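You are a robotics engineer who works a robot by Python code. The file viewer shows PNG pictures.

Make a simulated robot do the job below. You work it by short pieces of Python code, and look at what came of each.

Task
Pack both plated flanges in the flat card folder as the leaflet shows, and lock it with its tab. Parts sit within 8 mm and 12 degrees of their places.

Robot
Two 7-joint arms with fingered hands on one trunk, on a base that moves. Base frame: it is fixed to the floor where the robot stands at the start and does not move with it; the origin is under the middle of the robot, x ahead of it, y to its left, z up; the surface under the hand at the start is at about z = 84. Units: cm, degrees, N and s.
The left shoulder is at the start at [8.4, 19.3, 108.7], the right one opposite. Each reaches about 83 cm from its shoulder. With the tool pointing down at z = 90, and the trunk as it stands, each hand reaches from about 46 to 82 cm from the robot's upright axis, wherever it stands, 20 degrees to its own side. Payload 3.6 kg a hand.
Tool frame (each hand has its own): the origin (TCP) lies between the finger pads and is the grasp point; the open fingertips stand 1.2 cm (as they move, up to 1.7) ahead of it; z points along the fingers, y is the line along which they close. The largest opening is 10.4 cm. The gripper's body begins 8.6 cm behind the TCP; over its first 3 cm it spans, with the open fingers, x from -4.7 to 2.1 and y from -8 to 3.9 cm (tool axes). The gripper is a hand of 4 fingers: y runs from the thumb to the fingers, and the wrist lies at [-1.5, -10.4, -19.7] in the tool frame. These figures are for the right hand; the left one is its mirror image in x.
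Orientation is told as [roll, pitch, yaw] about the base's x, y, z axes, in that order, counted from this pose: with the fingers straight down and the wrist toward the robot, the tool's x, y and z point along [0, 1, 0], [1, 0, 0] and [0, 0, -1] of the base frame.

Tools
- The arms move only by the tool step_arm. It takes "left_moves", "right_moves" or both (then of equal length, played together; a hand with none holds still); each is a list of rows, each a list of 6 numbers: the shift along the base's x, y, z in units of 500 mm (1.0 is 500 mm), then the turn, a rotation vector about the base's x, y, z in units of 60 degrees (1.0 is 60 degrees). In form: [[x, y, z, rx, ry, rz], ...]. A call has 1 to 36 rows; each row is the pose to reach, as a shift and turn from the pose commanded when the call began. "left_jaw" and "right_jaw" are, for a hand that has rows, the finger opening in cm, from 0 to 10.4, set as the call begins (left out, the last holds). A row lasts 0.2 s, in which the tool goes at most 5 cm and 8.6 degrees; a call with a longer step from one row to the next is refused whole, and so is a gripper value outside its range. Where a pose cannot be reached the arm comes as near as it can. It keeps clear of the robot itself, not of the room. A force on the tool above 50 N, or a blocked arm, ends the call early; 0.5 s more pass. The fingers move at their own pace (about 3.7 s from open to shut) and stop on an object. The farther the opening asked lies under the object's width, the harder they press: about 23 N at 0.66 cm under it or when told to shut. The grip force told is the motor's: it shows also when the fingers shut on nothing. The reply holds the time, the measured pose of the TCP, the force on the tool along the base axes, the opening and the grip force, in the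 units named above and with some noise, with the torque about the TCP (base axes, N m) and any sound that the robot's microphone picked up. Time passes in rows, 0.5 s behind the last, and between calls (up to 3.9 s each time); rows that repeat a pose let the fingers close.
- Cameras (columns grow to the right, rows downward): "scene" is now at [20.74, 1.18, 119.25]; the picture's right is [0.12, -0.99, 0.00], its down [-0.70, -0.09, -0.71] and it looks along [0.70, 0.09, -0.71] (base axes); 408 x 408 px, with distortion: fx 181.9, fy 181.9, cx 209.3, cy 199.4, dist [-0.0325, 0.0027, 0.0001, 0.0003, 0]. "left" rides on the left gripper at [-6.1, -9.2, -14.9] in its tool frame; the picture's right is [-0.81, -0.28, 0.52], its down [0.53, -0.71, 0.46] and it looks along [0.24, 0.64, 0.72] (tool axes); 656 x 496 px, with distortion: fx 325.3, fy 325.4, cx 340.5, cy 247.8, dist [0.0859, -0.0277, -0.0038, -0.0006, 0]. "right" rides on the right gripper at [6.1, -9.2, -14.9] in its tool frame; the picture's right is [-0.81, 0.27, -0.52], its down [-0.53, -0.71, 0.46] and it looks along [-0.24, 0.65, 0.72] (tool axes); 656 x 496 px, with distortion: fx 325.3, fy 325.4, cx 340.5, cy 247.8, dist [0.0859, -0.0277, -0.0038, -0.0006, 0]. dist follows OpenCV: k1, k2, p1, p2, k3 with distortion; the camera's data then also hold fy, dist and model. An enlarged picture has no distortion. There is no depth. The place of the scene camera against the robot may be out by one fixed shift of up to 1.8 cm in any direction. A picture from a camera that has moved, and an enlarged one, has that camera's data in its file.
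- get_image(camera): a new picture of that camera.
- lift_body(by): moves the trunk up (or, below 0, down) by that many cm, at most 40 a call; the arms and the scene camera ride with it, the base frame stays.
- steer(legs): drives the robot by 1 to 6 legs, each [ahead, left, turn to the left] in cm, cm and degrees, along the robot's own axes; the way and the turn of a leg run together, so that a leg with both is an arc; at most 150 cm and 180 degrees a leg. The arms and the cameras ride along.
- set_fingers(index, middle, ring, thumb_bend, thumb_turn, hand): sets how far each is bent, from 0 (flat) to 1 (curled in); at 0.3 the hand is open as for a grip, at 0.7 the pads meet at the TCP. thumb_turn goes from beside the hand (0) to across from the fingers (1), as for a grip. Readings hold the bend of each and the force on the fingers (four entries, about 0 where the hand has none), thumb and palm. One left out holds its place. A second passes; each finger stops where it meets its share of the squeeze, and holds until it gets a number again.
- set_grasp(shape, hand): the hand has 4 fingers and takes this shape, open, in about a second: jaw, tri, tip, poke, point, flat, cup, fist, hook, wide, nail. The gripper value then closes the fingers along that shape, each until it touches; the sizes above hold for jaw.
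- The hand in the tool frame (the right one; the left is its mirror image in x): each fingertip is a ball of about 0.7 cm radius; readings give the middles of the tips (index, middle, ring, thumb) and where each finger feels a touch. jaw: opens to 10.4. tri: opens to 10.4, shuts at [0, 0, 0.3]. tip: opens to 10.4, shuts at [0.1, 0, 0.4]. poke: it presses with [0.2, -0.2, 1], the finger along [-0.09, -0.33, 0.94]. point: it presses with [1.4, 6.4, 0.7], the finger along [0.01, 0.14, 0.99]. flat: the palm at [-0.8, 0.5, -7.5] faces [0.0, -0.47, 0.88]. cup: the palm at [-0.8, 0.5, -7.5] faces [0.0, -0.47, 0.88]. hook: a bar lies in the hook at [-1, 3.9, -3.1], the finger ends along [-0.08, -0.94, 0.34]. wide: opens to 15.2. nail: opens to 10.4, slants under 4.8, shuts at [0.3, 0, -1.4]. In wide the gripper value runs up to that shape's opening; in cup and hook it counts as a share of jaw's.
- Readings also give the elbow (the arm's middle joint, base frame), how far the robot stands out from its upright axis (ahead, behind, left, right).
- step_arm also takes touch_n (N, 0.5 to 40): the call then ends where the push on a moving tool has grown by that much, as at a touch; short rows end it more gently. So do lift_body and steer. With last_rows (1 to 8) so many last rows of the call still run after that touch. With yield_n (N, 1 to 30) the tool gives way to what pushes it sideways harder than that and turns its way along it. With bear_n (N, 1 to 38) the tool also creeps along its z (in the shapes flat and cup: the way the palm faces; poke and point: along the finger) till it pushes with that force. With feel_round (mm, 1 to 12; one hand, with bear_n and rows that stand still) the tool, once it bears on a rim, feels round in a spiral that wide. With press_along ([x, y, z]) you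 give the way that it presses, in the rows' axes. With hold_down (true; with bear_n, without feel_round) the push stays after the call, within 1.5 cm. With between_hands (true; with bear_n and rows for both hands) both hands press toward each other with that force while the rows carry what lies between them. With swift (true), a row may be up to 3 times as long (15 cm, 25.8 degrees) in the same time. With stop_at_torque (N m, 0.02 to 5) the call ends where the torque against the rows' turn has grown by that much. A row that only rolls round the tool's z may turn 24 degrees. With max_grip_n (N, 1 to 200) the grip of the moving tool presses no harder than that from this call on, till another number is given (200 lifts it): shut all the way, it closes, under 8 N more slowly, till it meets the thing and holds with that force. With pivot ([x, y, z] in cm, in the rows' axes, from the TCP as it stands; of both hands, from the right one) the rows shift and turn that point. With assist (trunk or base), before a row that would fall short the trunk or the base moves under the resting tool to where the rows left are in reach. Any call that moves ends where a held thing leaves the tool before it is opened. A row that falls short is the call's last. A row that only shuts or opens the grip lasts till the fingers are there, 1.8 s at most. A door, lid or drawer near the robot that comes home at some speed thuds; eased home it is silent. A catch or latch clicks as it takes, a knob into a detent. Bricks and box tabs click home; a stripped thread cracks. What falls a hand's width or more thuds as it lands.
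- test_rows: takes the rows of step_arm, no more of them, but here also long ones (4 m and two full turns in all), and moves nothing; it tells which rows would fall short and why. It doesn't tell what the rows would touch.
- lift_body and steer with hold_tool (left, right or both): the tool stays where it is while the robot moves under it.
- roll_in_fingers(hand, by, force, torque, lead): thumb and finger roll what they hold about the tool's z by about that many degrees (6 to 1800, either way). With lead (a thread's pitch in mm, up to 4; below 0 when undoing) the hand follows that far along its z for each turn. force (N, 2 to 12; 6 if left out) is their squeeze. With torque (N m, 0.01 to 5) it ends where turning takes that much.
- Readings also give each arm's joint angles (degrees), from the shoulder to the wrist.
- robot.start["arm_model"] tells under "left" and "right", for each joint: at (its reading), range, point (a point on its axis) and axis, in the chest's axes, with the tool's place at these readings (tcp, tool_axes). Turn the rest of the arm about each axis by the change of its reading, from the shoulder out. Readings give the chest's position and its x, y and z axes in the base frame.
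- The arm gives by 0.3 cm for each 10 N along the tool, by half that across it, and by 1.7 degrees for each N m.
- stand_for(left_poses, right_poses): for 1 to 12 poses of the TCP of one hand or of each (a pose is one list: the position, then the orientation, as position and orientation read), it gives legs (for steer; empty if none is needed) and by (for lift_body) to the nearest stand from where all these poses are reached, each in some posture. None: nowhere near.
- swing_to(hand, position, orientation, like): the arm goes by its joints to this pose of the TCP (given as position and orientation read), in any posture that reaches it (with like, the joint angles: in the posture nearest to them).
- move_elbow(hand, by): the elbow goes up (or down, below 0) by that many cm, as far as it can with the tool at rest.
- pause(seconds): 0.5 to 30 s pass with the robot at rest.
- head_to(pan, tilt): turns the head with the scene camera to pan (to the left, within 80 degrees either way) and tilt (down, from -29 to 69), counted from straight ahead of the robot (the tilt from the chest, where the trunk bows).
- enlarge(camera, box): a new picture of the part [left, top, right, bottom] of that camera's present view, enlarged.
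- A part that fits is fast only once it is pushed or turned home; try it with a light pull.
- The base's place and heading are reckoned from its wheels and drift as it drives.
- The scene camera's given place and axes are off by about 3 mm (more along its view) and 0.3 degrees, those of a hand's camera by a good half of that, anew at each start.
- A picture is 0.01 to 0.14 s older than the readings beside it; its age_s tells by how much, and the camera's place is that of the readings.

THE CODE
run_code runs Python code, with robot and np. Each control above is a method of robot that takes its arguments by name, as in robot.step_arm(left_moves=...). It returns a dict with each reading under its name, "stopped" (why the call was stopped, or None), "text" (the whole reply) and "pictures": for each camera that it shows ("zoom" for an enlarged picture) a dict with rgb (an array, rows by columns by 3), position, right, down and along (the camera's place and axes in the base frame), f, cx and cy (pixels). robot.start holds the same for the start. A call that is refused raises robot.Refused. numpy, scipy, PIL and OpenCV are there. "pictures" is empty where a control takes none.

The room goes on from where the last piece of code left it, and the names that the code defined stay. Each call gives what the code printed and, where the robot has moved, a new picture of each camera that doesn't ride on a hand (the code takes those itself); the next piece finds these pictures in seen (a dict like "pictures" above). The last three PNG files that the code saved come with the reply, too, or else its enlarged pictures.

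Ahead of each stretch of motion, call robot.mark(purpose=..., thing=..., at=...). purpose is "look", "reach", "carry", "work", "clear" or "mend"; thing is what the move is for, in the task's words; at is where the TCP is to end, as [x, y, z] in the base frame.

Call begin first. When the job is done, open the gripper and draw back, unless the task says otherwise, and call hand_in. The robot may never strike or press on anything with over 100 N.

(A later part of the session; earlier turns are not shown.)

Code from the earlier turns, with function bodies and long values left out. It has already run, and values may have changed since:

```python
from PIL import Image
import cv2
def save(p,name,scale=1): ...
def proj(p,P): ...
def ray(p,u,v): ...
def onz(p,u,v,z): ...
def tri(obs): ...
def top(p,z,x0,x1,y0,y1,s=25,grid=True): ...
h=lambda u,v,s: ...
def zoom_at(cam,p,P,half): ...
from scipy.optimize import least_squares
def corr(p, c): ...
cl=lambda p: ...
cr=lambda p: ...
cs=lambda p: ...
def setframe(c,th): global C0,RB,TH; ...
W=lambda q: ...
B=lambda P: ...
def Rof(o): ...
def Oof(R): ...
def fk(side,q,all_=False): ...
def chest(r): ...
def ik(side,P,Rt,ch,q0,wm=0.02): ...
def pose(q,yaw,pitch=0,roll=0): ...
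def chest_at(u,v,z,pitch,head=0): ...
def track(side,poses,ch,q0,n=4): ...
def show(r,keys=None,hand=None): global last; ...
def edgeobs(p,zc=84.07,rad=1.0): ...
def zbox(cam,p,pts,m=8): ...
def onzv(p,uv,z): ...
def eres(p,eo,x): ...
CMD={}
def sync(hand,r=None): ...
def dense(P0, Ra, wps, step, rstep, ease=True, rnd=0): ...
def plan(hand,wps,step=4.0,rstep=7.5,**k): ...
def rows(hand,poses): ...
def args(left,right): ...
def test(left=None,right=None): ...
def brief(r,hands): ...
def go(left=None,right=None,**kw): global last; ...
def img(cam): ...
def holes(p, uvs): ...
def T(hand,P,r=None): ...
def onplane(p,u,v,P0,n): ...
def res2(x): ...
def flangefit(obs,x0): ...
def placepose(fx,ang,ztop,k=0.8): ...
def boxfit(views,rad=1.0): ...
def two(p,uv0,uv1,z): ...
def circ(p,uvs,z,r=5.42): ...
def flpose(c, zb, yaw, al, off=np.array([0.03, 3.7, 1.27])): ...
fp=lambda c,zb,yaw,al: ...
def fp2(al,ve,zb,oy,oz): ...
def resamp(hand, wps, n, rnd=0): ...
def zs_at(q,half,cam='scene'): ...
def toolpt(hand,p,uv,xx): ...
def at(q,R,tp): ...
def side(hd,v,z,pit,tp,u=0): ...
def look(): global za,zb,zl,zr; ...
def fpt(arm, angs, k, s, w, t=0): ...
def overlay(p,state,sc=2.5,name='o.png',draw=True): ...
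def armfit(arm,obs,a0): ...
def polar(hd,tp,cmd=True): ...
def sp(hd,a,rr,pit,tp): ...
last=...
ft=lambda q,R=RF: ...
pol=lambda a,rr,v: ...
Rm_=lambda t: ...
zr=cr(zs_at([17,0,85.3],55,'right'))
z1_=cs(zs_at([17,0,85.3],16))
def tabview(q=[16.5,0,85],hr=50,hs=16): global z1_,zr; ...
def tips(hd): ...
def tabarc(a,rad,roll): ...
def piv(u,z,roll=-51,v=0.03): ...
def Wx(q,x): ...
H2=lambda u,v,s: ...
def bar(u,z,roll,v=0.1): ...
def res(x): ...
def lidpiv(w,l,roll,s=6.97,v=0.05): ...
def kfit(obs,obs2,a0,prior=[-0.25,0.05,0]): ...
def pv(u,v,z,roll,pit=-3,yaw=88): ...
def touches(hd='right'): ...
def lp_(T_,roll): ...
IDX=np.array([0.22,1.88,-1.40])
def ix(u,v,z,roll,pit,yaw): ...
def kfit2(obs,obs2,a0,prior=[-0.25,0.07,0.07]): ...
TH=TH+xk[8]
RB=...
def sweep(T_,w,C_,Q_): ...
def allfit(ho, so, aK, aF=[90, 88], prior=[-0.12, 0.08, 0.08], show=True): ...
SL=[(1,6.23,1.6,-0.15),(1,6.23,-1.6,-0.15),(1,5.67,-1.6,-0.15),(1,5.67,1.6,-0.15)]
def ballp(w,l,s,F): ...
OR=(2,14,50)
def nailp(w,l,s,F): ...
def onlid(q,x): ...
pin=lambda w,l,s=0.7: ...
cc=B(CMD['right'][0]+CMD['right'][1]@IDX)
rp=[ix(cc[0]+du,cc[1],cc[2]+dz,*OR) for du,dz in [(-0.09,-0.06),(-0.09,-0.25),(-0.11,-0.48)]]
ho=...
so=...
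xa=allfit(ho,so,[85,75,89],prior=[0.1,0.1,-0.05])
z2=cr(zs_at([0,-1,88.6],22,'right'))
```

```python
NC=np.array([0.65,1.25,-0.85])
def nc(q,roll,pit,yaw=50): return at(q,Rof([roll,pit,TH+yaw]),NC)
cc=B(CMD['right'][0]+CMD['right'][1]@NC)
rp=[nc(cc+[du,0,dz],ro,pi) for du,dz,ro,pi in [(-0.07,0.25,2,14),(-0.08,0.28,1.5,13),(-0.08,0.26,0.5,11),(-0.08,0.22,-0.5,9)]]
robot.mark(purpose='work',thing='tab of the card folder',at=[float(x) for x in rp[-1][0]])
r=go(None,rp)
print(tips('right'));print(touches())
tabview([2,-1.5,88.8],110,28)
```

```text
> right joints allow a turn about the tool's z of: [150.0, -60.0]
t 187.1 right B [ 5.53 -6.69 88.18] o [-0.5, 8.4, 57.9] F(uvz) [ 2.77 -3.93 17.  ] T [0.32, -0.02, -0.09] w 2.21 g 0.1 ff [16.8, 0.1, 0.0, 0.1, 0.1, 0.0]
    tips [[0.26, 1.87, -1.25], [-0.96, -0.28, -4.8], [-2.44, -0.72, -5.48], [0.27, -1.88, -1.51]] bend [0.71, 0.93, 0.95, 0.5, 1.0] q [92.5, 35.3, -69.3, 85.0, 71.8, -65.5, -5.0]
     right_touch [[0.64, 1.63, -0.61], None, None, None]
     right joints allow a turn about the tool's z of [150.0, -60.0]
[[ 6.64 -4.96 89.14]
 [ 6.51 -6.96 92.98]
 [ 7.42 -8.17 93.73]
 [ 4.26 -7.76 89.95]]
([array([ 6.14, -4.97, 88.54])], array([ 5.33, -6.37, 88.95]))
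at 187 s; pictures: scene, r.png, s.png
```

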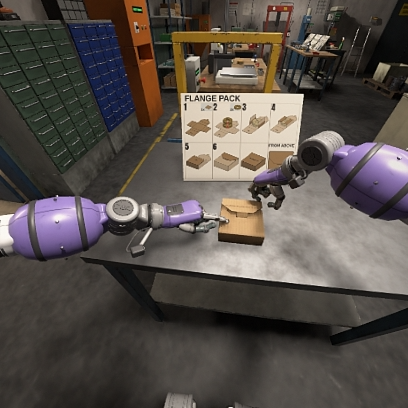

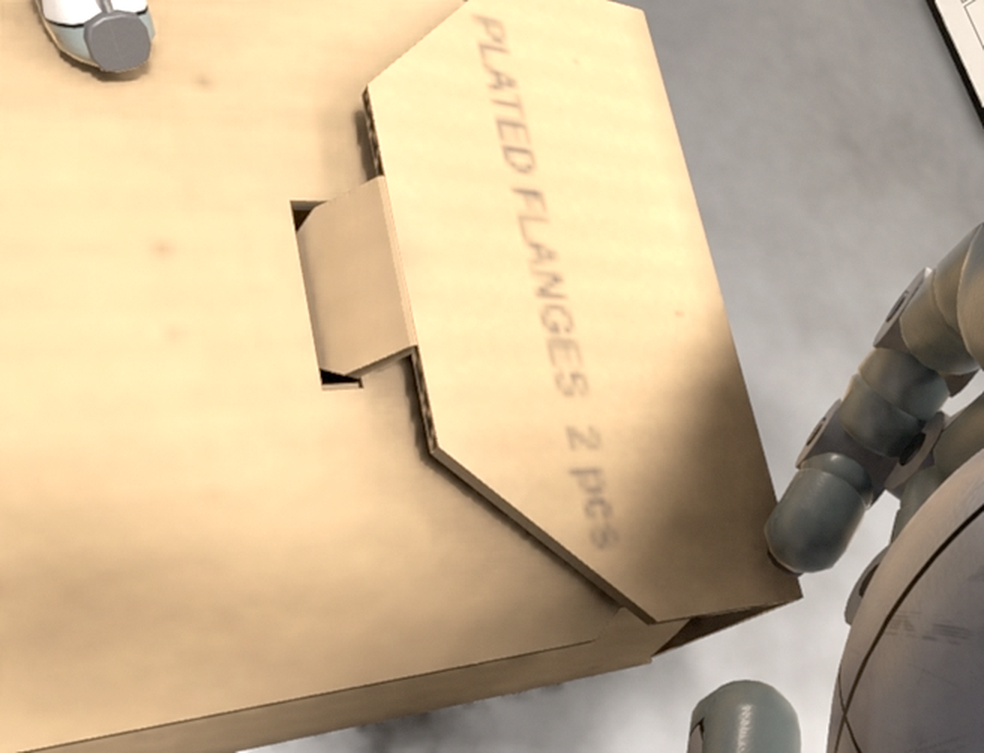

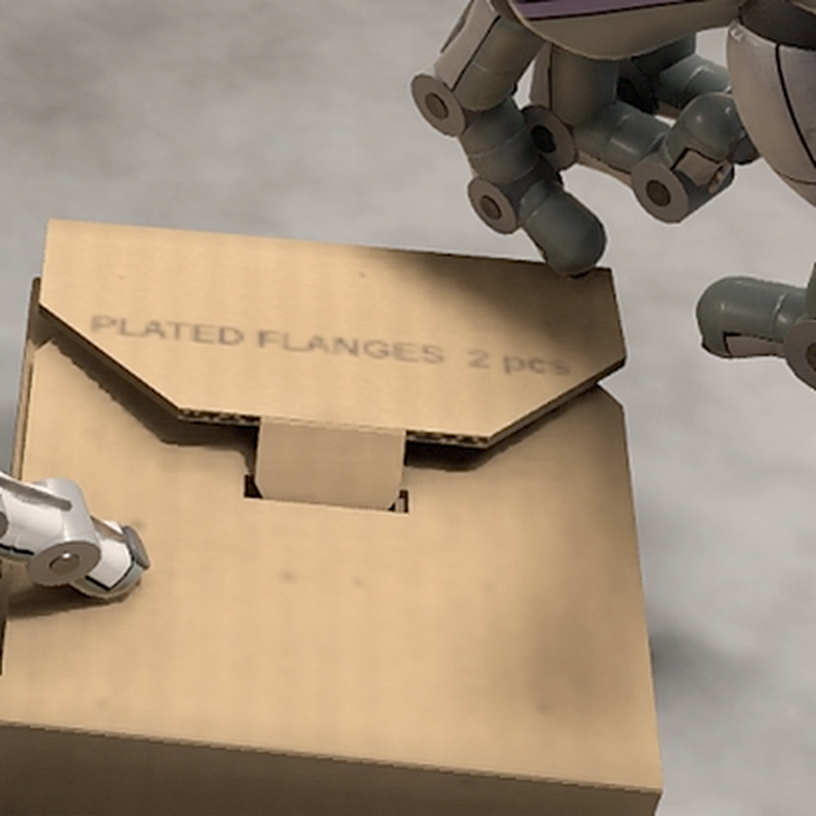

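```python
cc=B(CMD['right'][0]+CMD['right'][1]@NC);print(cc)
rp=[nc(cc+[du,0,dz],ro,pi) for du,dz,ro,pi in [(-0.25,0.03,-2.5,6),(-0.52,0.08,-5,3),(-0.72,0.13,-7,1)]]
robot.mark(purpose='work',thing='tab of the card folder',at=[float(x) for x in rp[-1][0]])
r=go(None,rp)
print(tips('right'));print(touches());print([l for l in r['text'].split('\n') if 'sound' in l or 'click' in l or 'heard' in l])
tabview([2,-1.5,88.8],110,28)
```

```text
[ 5.71 -5.13 88.13]
  > right joints allow a turn about the tool's z of: [100.0, -100.0]
  > heard: click
t 188.5 right B [ 4.91 -6.75 88.24] o [-6.7, 0.7, 57.8] F(uvz) [ 3.45 -3.42 13.  ] T [0.26, -0.03, -0.1] w 2.39 g 0.1 ff [12.9, 0.0, 0.0, 0.0, 0.0, 0.1]
    tips [[0.22, 2.04, -1.2], [-0.96, -0.28, -4.8], [-2.44, -0.72, -5.48], [0.27, -1.88, -1.51]] bend [0.7, 0.93, 0.95, 0.5, 1.0] q [89.5, 41.4, -70.4, 96.3, 62.8, -56.6, 0.8]
     right_touch [[0.51, 1.72, -0.43], None, None, None]
     right joints allow a turn about the tool's z of [100.0, -100.0]
[[ 5.96 -4.95 89.38]
 [ 5.07 -7.17 93.12]
 [ 5.85 -8.4  93.98]
 [ 3.36 -7.88 89.73]]
([array([ 5.6 , -5.08, 88.59])], array([ 4.58, -6.46, 88.97]))
['heard: click']
at 188 s; pictures: scene, r.png, s.png
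```

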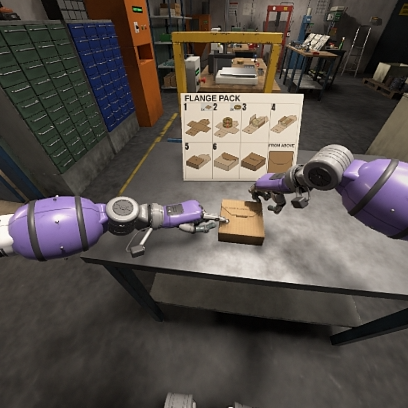

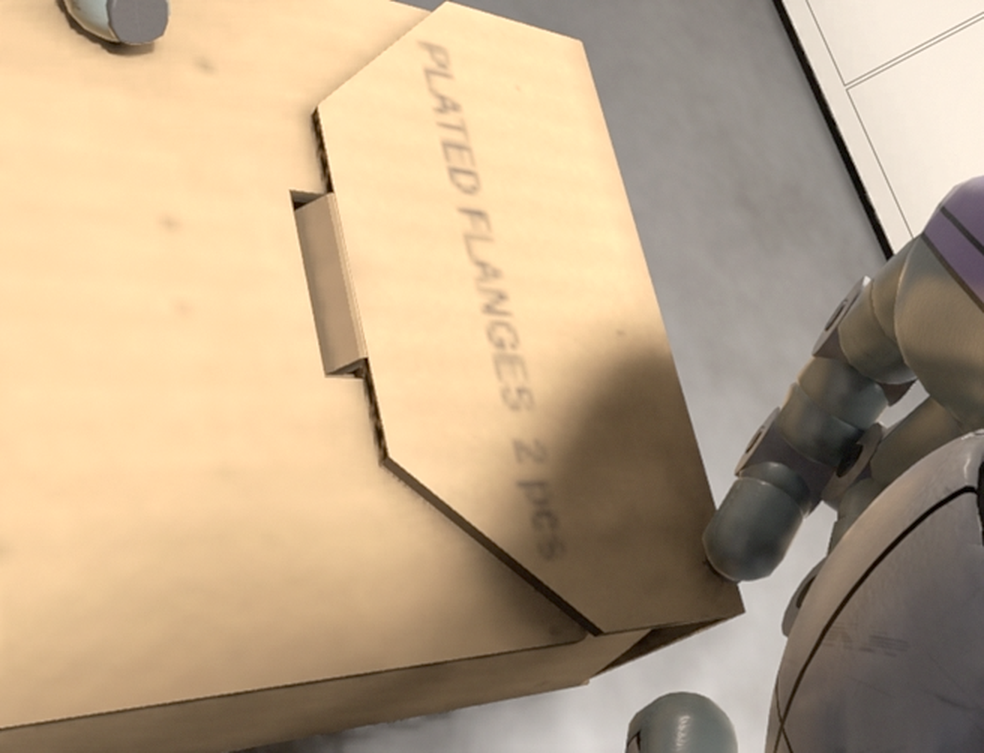

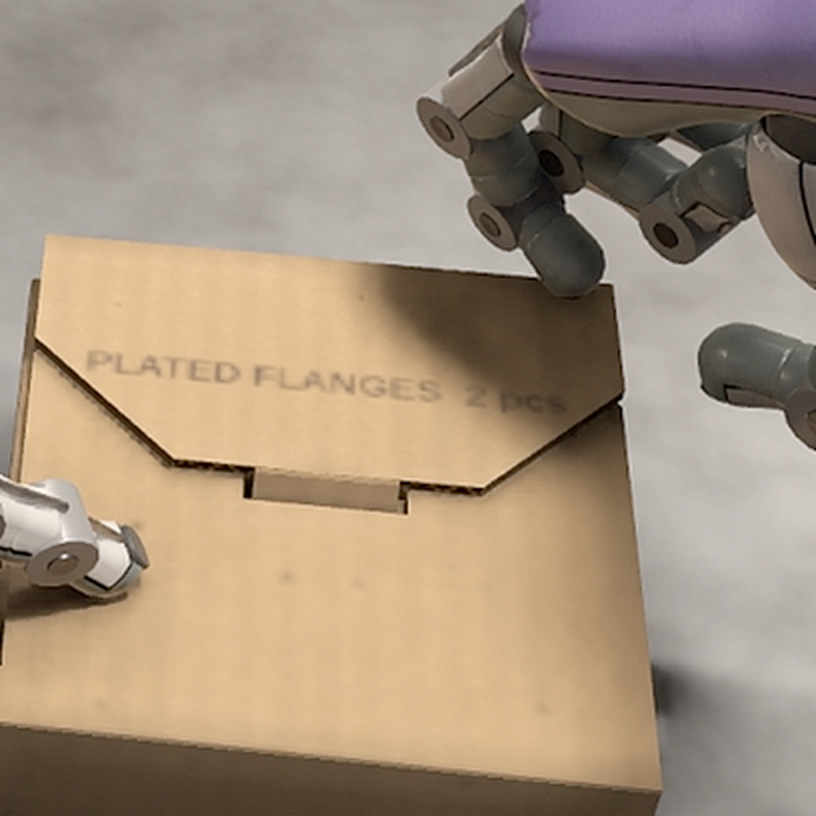

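```python
ho=[(zr,1.5,'K',pt,uv) for pt,uv in [((1,5.98,-3.0,-0.15),(387,455)),((1,5.98,3.0,-0.15),(317,105)),((1,0,-5.98,-0.15),(744,612)),((1,2.98,-5.98,-0.15),(603,631)),((1,0,5.98,-0.15),(582,39))]]+[(zr,1.5,'F',pt,uv) for pt,uv in zip(SL[2:],[(326,377),(289,190)])]
so=[(z1_,2,'K',pt,uv) for pt,uv in [((1,2.98,5.98,-0.15),(36,337)),((1,2.98,-5.98,-0.15),(624,391)),((1,5.98,3.0,-0.15),(175,459)),((1,5.98,-3.0,-0.15),(484,487)),((1,0,5.98,-0.15),(46,234)),((1,0,-5.98,-0.15),(613,284))]]+[(z1_,2,'F',pt,uv) for pt,uv in zip(SL[2:]+[(1,0,-5.98,-0.15)],[(408,514),(244,497),(661,793)])]
xa=allfit(ho,so,[88,90,85],prior=[0.05,0.1,0])
print(last['text'])
pr=img('right');save(pr,'r.png',1.5);pl=img('left');save(pl,'l.png',1.5)
zb=cs(robot.enlarge(camera='scene',box=[195,165,285,255])['pictures']['zoom']);save(zb,'s.png',2.5)
```

```text
K [87.33 92.02 85.  ] handoff [ 0.    0.2  -0.11] box [-0.    0.06 -0.26] F [89.93 89.06] maxres 1.45
tab tip [ 0.03  0.   86.53] tab hinge [ 0.22  0.   88.5 ] slot [-0.34  0.   88.33] [ 0.22  0.   88.34]
time: 188.5
left_position: [64.77, -1.84, 85.49]
left_orientation: [-0.4, -31.6, -56.5]
left_contact_force: [-1.0, -0.4, 3.7]
left_wrist_torque: [-0.22, -0.11, -0.04]
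left_width: 0.0
left_grip_force: 0.0
left_shape: point
left_bend: [0.29, 1.0, 1.0, 0.98, 0.87]
left_finger forces: [3.7, 0.0, 0.1, 0.1, 0.0, 0.1]
left_fingertips: [[-1.38, 6.21, 0.03], [1.03, -0.72, -5.75], [2.46, -1.01, -6.34], [-1.84, 3.09, -2.69]]
left_touch: [[-1.38, 5.97, 0.44], -, -, -]
left_joint angles: [81.0, 56.6, -84.4, 104.2, 139.2, -13.5, -79.3]
left_elbow: [34.09, 31.33, 106.99]
right_position: [75.47, -16.79, 88.24]
right_orientation: [-6.7, 0.7, 57.8]
right_contact_force: [3.9, -2.9, 13.0]
right_wrist_torque: [0.26, -0.03, -0.1]
right_width: 2.39
right_grip_force: 0.1
right_shape: nail
right_bend: [0.7, 0.93, 0.95, 0.5, 1.0]
right_finger forces: [12.9, 0.0, 0.0, 0.0, 0.0, 0.1]
right_fingertips: [[0.22, 2.04, -1.2], [-0.96, -0.28, -4.8], [-2.44, -0.72, -5.48], [0.27, -1.88, -1.51]]
right_touch: [[0.51, 1.72, -0.43], -, -, -]
right_joint angles: [89.5, 41.4, -70.4, 96.3, 62.8, -56.6, 0.8]
right_elbow: [52.08, -48.13, 107.69]
right joints allow a turn about the tool's z of: [100.0, -100.0]
trunk travel left (down, up): [-41.6, 12.0]
robot x, y, heading: [17.6, -14.56, 7.9]
stands out: [61.9, 26.0, 50.5, 45.3]
chest position: [22.49, -14.32, 119.27]
chest axes: [[0.8837, 0.1248, -0.4511], [-0.1397, 0.9902, 0.0002], [0.4467, 0.0628, 0.8925]]
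head pan, tilt: [7.2, 45.2]
heard: click
at 188 s; pictures: r.png, l.png, s.png
```

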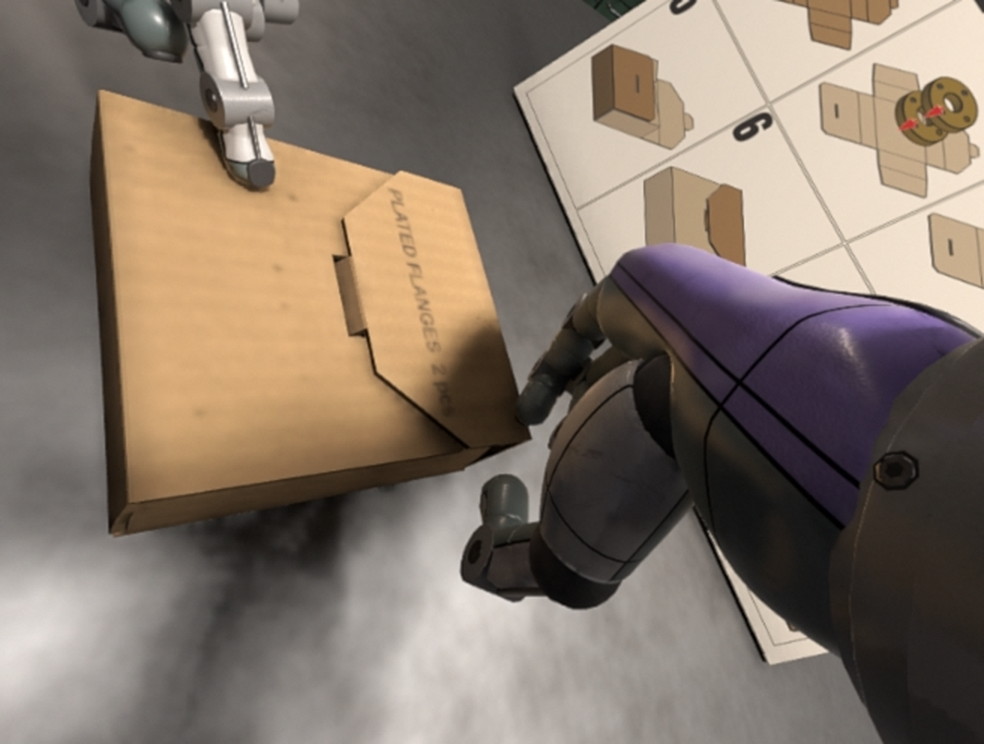

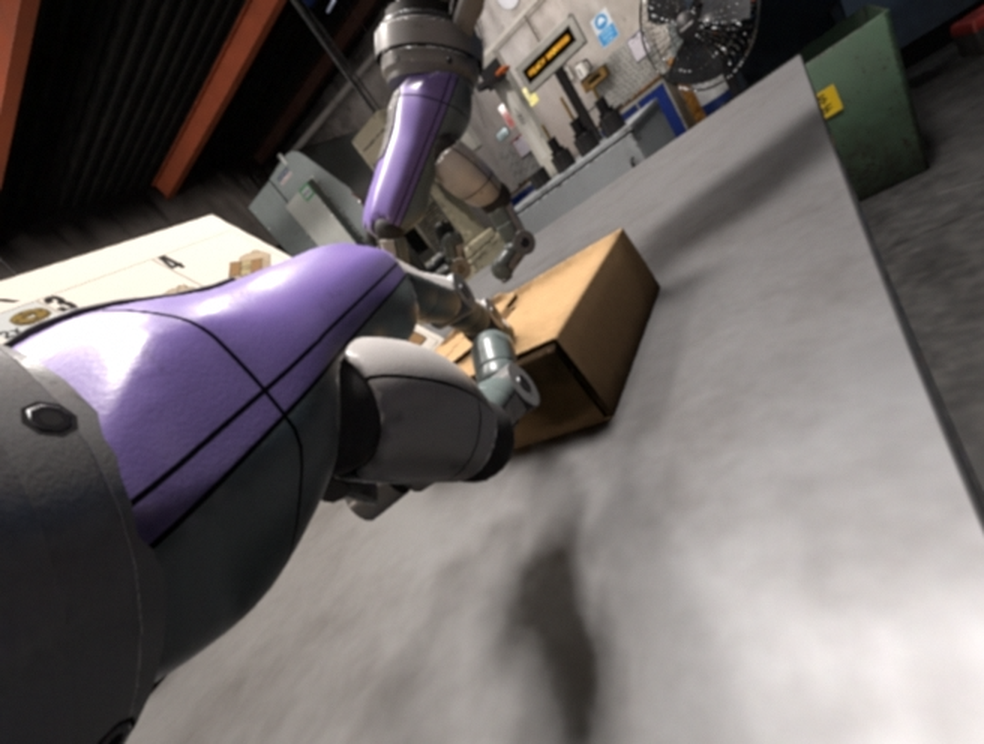

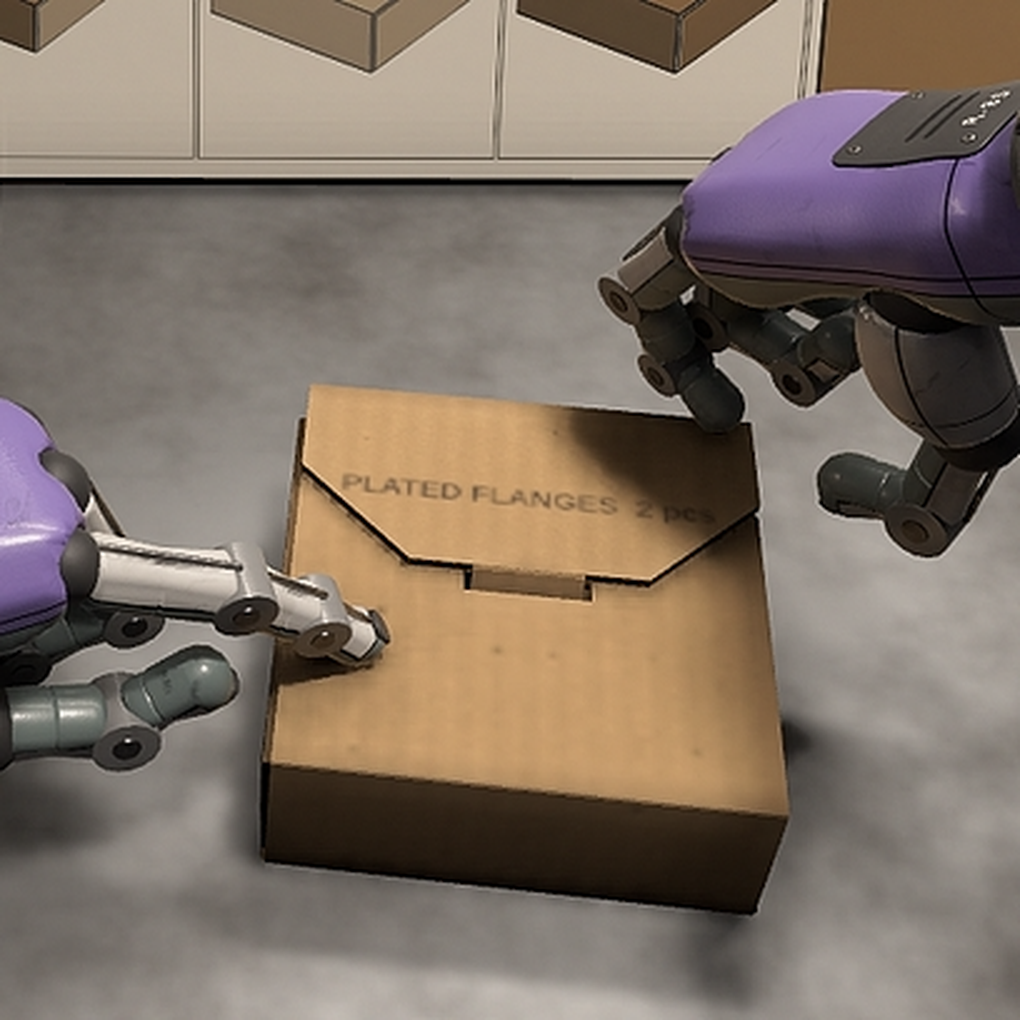

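```python
cc=B(CMD['right'][0]+CMD['right'][1]@NC);print(cc)
rp=[nc(cc+[du,0,dz],-7,1) for du,dz in [(-0.22,0.03),(-0.38,0.15),(-0.45,0.5),(-0.45,1.1),(-0.45,1.9)]]
robot.mark(purpose='work',thing='tab of the card folder',at=[float(x) for x in rp[-1][0]])
r=go(None,rp)
print(tips('right'));print([l for l in r['text'].split('\n') if 'heard' in l],r['left_finger forces'])
tabview([2,-1.5,88.8],110,28)
```

```text
[ 4.99 -5.13 88.26]
  > right joints allow a turn about the tool's z of: [180.0, -110.0]
t 190.1 right B [ 4.27 -6.66 89.27] o [-6.9, 1.7, 58.1] F(uvz) [-0.44  0.47  0.3 ] T [0.01, -0.02, -0.01] w 2.17 g 0.1 ff [0.0, 0.0, 0.1, 0.1, 0.0, 0.0]
    tips [[0.18, 1.86, -1.23], [-0.96, -0.28, -4.8], [-2.44, -0.72, -5.48], [0.27, -1.88, -1.51]] bend [0.72, 0.93, 0.95, 0.5, 1.0] q [90.5, 41.7, -70.1, 98.3, 63.0, -59.1, 2.0]
     right joints allow a turn about the tool's z of [180.0, -110.0]
[[ 5.24 -5.   90.41]
 [ 4.48 -7.01 94.16]
 [ 5.27 -8.22 95.02]
 [ 2.75 -7.78 90.79]]
[] [4.0, 0.1, 0.1, 0.1, 0.1, 0.0]
at 190 s; pictures: scene, r.png, s.png
```

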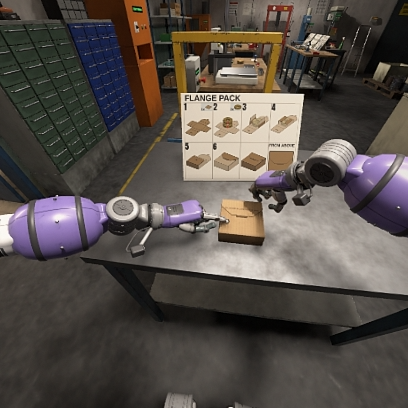

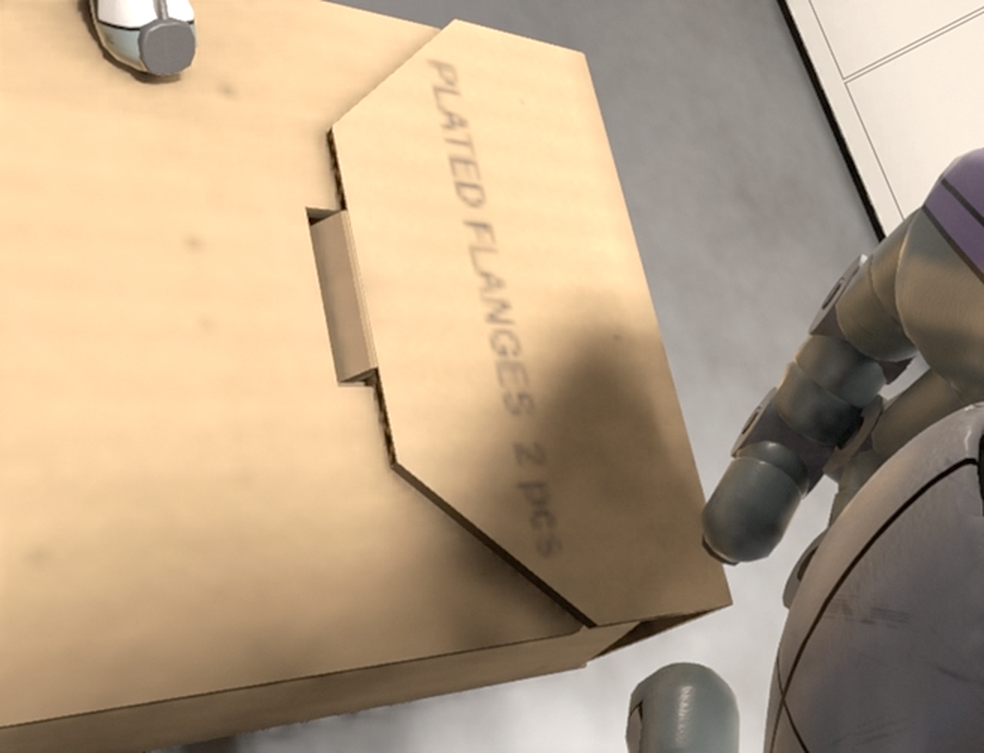

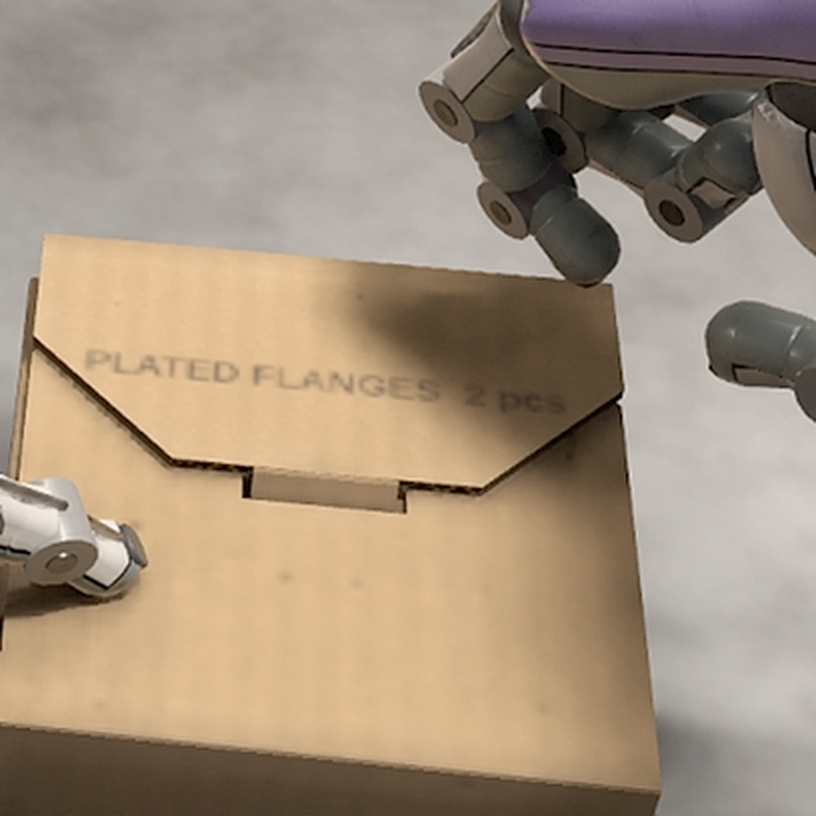

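```python
Pl,Rl=CMD['left'];Pr,Rr=CMD['right']
lp=resamp('left',[(Pl+RB@[0,0.2,2.0],Rl),(Pl+RB@[-1.5,4,6.5],Rl),(Pl+RB@[-5,11,11],Rl)],9,0.8)
rp=resamp('right',[(Pr+RB@[-0.3,-0.8,2.2],Rr),(Pr+RB@[-3,-6,6.5],Rof([-4,-4,TH+48])),(Pr+RB@[-8,-12,9],Rof([0,-10,TH+45]))],9,0.8)
t=robot.test_rows(**args(lp,rp))['text'];print(t)
if t.startswith('every'):
    robot.mark(purpose='clear',thing='locked card folder',at=[float(x) for x in rp[-1][0]])
    r=go(lp,rp,left_jaw=10.4,right_jaw=10.4)
    print([l for l in r['text'].split('\n') if 'heard' in l])
    zb=cs(zs_at([0,0,87],34));save(zb,'s.png',2.5)
    zr=cr(zs_at([0,0,86],125,'right'));Image.fromarray(np.clip(zr['rgb'].astype(float)**0.7*6,0,255).astype(np.uint8)).resize((int(zr['rgb'].shape[1]*1.5),int(zr['rgb'].shape[0]*1.5)),Image.LANCZOS).save('r.png')
    zl=cl(zs_at([0,0,86],125,'left'));Image.fromarray(np.clip(zl['rgb'].astype(float)**0.7*6,0,255).astype(np.uint8)).resize((int(zl['rgb'].shape[1]*1.5),int(zl['rgb'].shape[0]*1.5)),Image.LANCZOS).save('l.png')
```

```text
every row is in reach
left fingertips at the last pose, as now bent (base frame): [[60.0, 3.2, 99.5], [57.1, 12.0, 100.7], [58.1, 13.3, 101.0], [57.4, 6.4, 100.1]]
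right fingertips at the last pose, as now bent (base frame): [[69.4, -28.4, 99.8], [68.7, -31.2, 102.9], [69.6, -32.6, 103.6], [67.2, -31.4, 99.4]]
  > left joints allow a turn about the tool's z of: [160.0, -10.0]
  > right joints allow a turn about the tool's z of: [150.0, -180.0]
t 192.4 left B [-8.73 20.63 96.16] o [-0.4, -31.2, -56.5] F(uvz) [-0.   -0.71  0.3 ] T [0.01, 0.02, -0.02] w 9.6 g 0.0 ff [0.1, 0.1, 0.0, 0.0, 0.0, 0.0]
    tips [[-1.38, 6.32, -0.02], [1.03, -0.72, -5.75], [2.46, -1.01, -6.34], [-1.84, 3.09, -2.69]] bend [0.29, 1.0, 1.0, 0.98, 0.87] q [84.7, 82.9, -76.5, 118.8, 147.1, -27.5, -78.0]
     left joints allow a turn about the tool's z of [160.0, -10.0]
t 192.4 right B [ -3.69 -18.7   98.23] o [0.1, -9.6, 53.4] F(uvz) [0.38 0.55 0.5 ] T [-0.01, -0.03, 0.02] w 9.28 g 0.1 ff [0.1, 0.1, 0.0, 0.1, 0.0, 0.0]
    tips [[-0.04, 5.77, 0.16], [-0.96, -0.28, -4.8], [-2.44, -0.72, -5.48], [0.07, -5.88, 0.14]] bend [0.31, 0.93, 0.95, 0.34, 0.97] q [83.3, 75.4, -56.5, 117.9, 88.7, -48.0, -7.4]
     right joints allow a turn about the tool's z of [150.0, -180.0]
[]
at 195 s; pictures: scene, s.png, r.png, l.png
```

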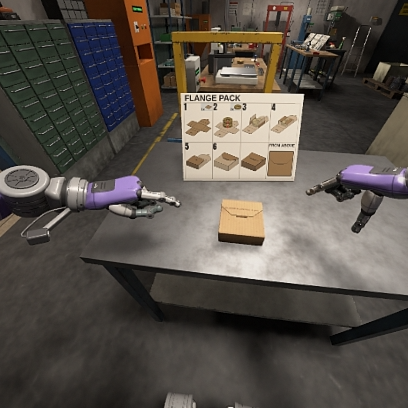

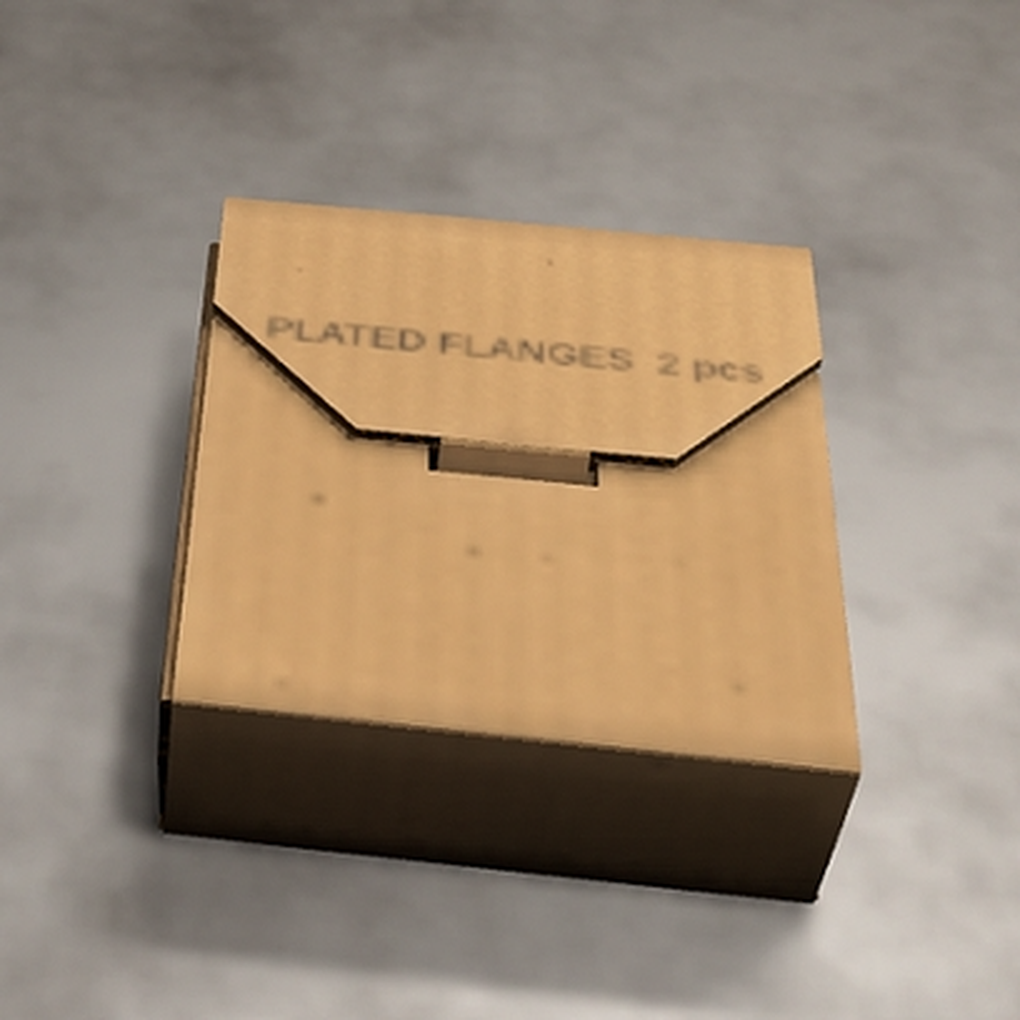

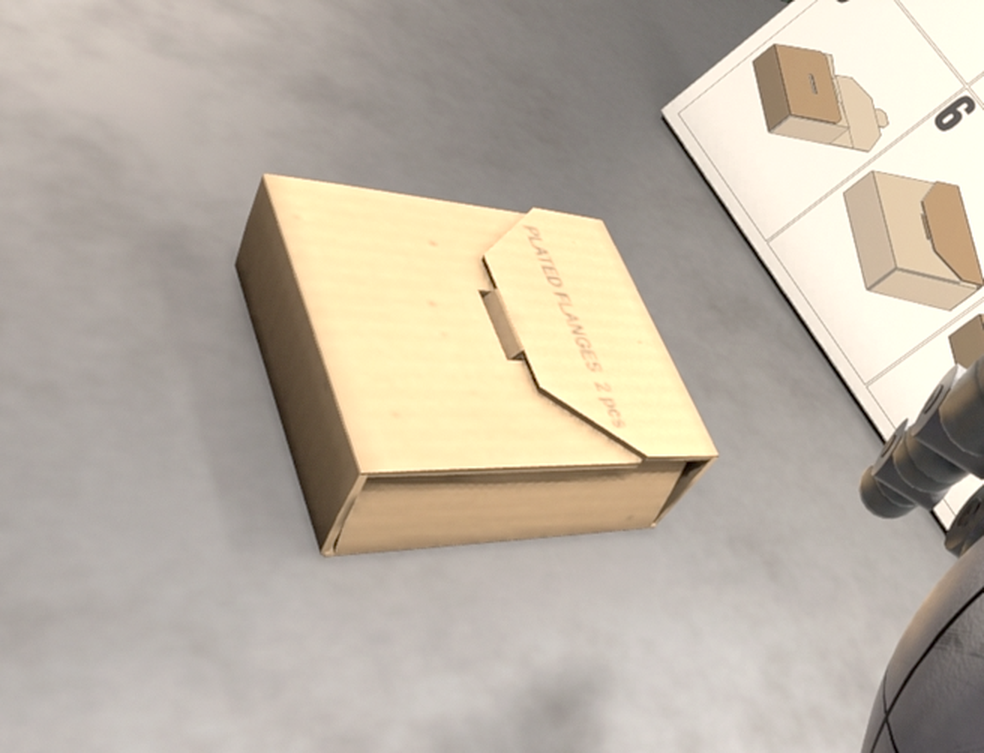

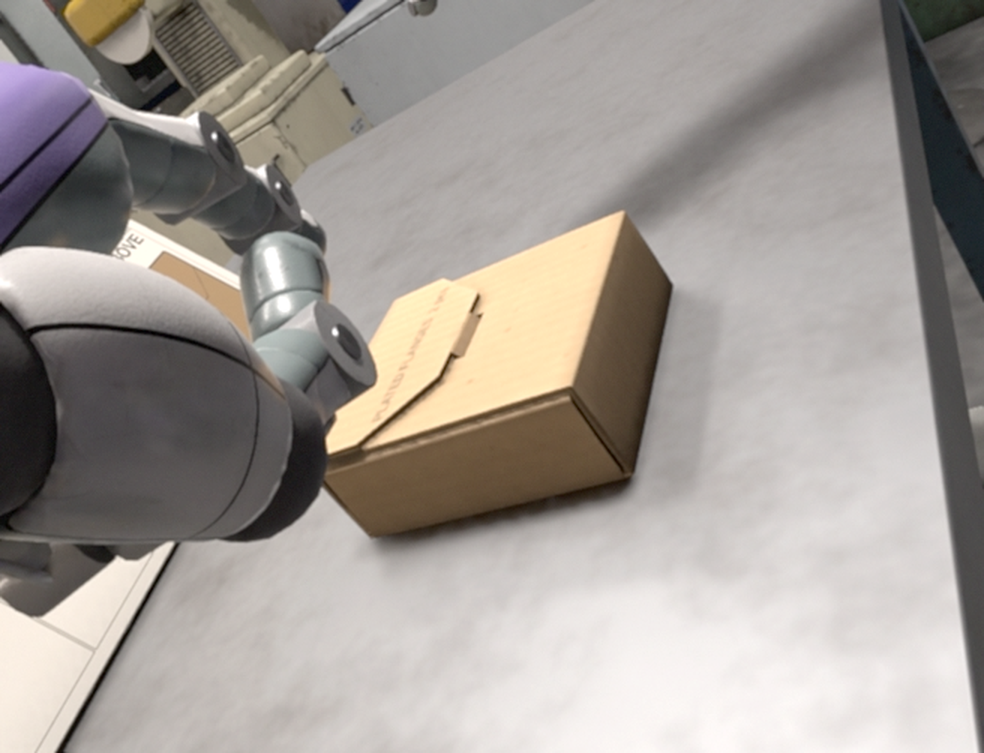

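```python
ho=[(zr,1.5,'K',pt,uv) for pt,uv in [((1,5.98,-3.0,-0.15),(540,386)),((1,5.98,3.0,-0.15),(484,253)),((1,0,-5.98,-0.15),(717,455)),((1,2.98,-5.98,-0.15),(648,456)),((1,0,5.98,-0.15),(601,219)),((1,2.98,5.98,-0.15),(533,207))]]+[(zr,1.5,'F',pt,uv) for pt,uv in [(SL[2],(508,361)),(SL[3],(478,289)),((1,0,5.98,-0.15),(266,174)),((1,0,-5.98,-0.15),(362,470)),((0,0,5.98,-0.15),(236,264)),((0,0,-5.98,-0.15),(322,553))]]
so=[(zb,2.5,'K',pt,uv) for pt,uv in [((1,2.98,5.98,-0.15),(213,299)),((1,2.98,-5.98,-0.15),(822,358)),((1,5.98,3.0,-0.15),(357,427)),((1,5.98,-3.0,-0.15),(677,458)),((1,0,5.98,-0.15),(225,196)),((1,0,-5.98,-0.15),(811,248))]]+[(zb,2.5,'F',pt,uv) for pt,uv in [(SL[2],(599,487)),(SL[3],(429,470)),((1,0,-5.98,-0.15),(861,772)),((1,0,5.98,-0.15),(172,701)),((0,0,5.98,-0.15),(164,829)),((0,0,-5.98,-0.15),(816,899))]]
xa=allfit(ho,so,[88,90,85],prior=[0,0,0])
def segd(uv,a,b): d=(b-a)/np.linalg.norm(b-a);return (uv-a)@[d[1],-d[0]]
def res(y):
    e=[]
    for w_,pp in ((-5.74,[(333,550),(363,491)]),(5.74,[(652,525),(686,466)])):
        a,b=[proj(zr,Wx(fpt('R',[y[0]],0,s_,w_,-0.15),xa[6:9])+xa[3:6]@RB.T) for s_ in (0,3.6)]
        e+=[segd(H2(*uv,1.5),a,b) for uv in pp]
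    return np.array(e)
s=least_squares(res,[95]);print('right wall',s.x,s.fun)
s=least_squares(lambda y:np.concatenate([proj(zb,Wx(fpt('L',[y[0]],0,3.6,w_,-0.15),xa[6:9]))-H2(*uv,2.5) for w_,uv in ((-5.74,(160,701)),(5.74,(208,245)))]),[90]);print('left wall',s.x,s.fun)
za=cr(zs_at([-5.7,-5.8,86],30,'right'));zc=cr(zs_at([5.7,-5.8,86],30,'right'))
ims=[]
for z_ in (za,zc):
    im=np.clip(z_['rgb'].astype(float)**0.7*6,0,255).astype(np.uint8).copy()
    for ang,c_ in ((90,(0,255,0)),(102,(255,0,0))):
        for w_ in (-5.74,5.74):
            uv=np.array([proj(z_,Wx(fpt('R',[ang],0,s_,w_,-0.15),xa[6:9])+xa[3:6]@RB.T) for s_ in (0,3.6)])
            cv2.polylines(im,[np.round(uv*8).astype(np.int32)],False,c_,1,cv2.LINE_AA,3)
    ims.append(im)
hh=min(i.shape[0] for i in ims);Image.fromarray(np.hstack([i[:hh] for i in ims])).save('r.png')
```

```text
K [87.35 91.93 85.  ] handoff [-0.1   0.18 -0.05] box [ 0.03  0.04 -0.14] F [89.3  89.75] maxres 1.22
tab tip [ 0.02  0.   86.54] tab hinge [ 0.22  0.   88.51] slot [-0.38  0.   88.32] [ 0.18  0.   88.33]
right wall [99.5] [ 5.41 -2.2   2.38  1.37]
left wall [89.18] [-0.43 -1.02  0.67 -1.64]
at 199 s; pictures: r.png
```

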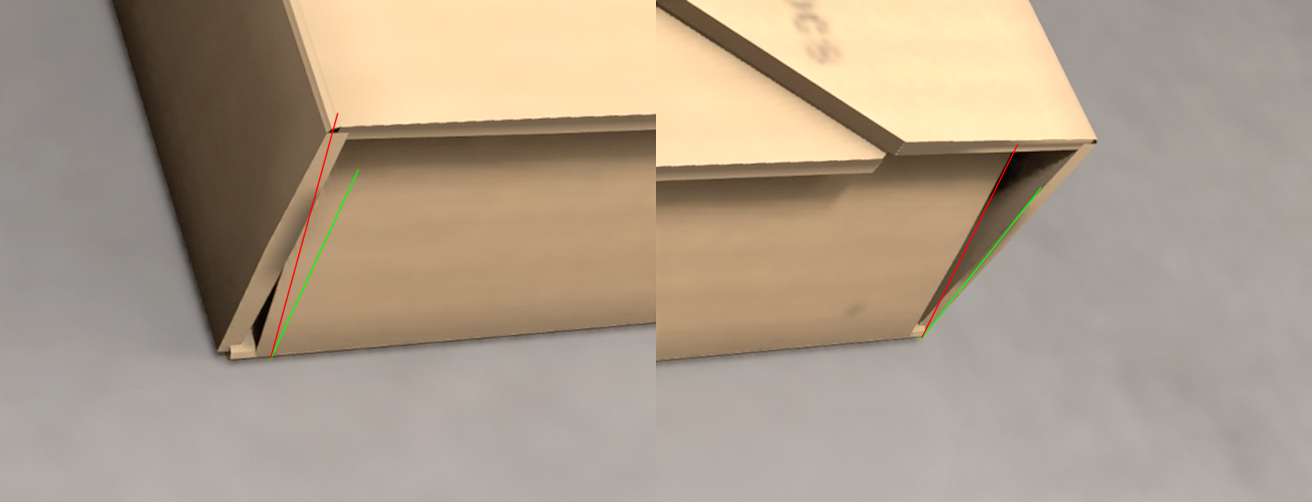

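```python
IO=np.array([0.0,5.8,0.2]);RO=Rof([0,-10,TH+45]);RL_=Rof([0,-31,TH-68])
lp=resamp('left',[ft([0.5,11,91.5],RL_),ft([2,8.6,87.8],RL_),ft([2,7.6,87.35],RL_)],9,0.7)
rp=resamp('right',[at([4.3,-7,93.5],RO,IO),at([5.6,-4.3,90.6],RO,IO),at([5.6,-4.3,89.5],RO,IO)],8,0.7)+[at([5.6,-4.3,89.15],RO,IO),at([5.6,-4.3,88.95],RO,IO)]
lp+=[ft([2,v_,87.35],RL_) for v_ in (7.35,7.1,6.9,6.75)]
t=robot.test_rows(**args(lp,rp))['text'];print(t)
def sideview():
    global zb,zr,zl
    zb=cs(zs_at([0,0,87],38));save(zb,'s.png',2.5)
    zr=cr(zs_at([-5.7,-5.8,86],40,'right'));Image.fromarray(np.clip(zr['rgb'].astype(float)**0.7*6,0,255).astype(np.uint8)).save('r.png')
    zl=cl(zs_at([-5.7,5.8,86],60,'left'));Image.fromarray(np.clip(zl['rgb'].astype(float)**0.6*12,0,255).astype(np.uint8)).save('l.png')
if t.startswith('every'):
    robot.mark(purpose='mend',thing='side walls and upper flange in the card folder',at=[float(x) for x in lp[-1][0]])
    r=go(lp,rp)
    print(tips('left')[0],tips('right')[0],touches('left')[0],[l for l in r['text'].split('\n') if 'heard' in l])
    sideview()
```

```text
every row is in reach
left fingertips at the last pose, as now bent (base frame): [[70.6, -3.9, 87.0], [68.1, 5.0, 88.4], [69.1, 6.3, 88.7], [68.1, -0.5, 87.7]]
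right fingertips at the last pose, as now bent (base frame): [[75.8, -14.4, 88.7], [72.4, -20.4, 92.7], [73.4, -21.7, 93.3], [68.8, -23.6, 86.9]]
  > left joints allow a turn about the tool's z of: [140.0, -60.0]
  > right joints allow a turn about the tool's z of: [100.0, -170.0]
t 204.0 left B [ 1.23 12.34 83.93] o [-0.2, -30.9, -59.5] F(uvz) [-0.95  1.85  0.6 ] T [-0.09, 0.01, 0.04] w 9.6 g 0.1 ff [1.5, 0.0, 0.1, 0.0, 0.0, 0.0]
    tips [[-1.3, 6.14, 0.0], [1.03, -0.72, -5.75], [2.46, -1.01, -6.34], [-1.84, 3.09, -2.69]] bend [0.3, 1.0, 1.0, 0.98, 0.87] q [76.0, 50.6, -72.6, 87.8, 138.0, -30.0, -83.2]
     left_touch [[-1.8, 6.71, 0.58], None, None, None]
     left joints allow a turn about the tool's z of [140.0, -60.0]
t 204.0 right B [ 1.46 -8.6  88.25] o [0.2, -10.0, 53.3] F(uvz) [-1.07  0.25  2.4 ] T [0.18, -0.12, -0.01] w 9.06 g 0.1 ff [3.3, 0.0, 0.0, 0.1, 0.0, 0.0]
    tips [[0.07, 5.9, 0.22], [-0.96, -0.28, -4.8], [-2.44, -0.72, -5.48], [0.07, -5.88, 0.14]] bend [0.31, 0.93, 0.95, 0.34, 0.97] q [81.0, 53.1, -66.6, 106.8, 64.2, -42.9, 5.9]
     right_touch [[0.1, 5.8, 0.67], None, None, None]
     right joints allow a turn about the tool's z of [100.0, -170.0]
[ 2.03  6.98 87.09] [ 5.54 -4.41 89.06] [array([ 1.86,  6.06, 86.88])] []
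at 207 s; pictures: scene, s.png, r.png, l.png
```

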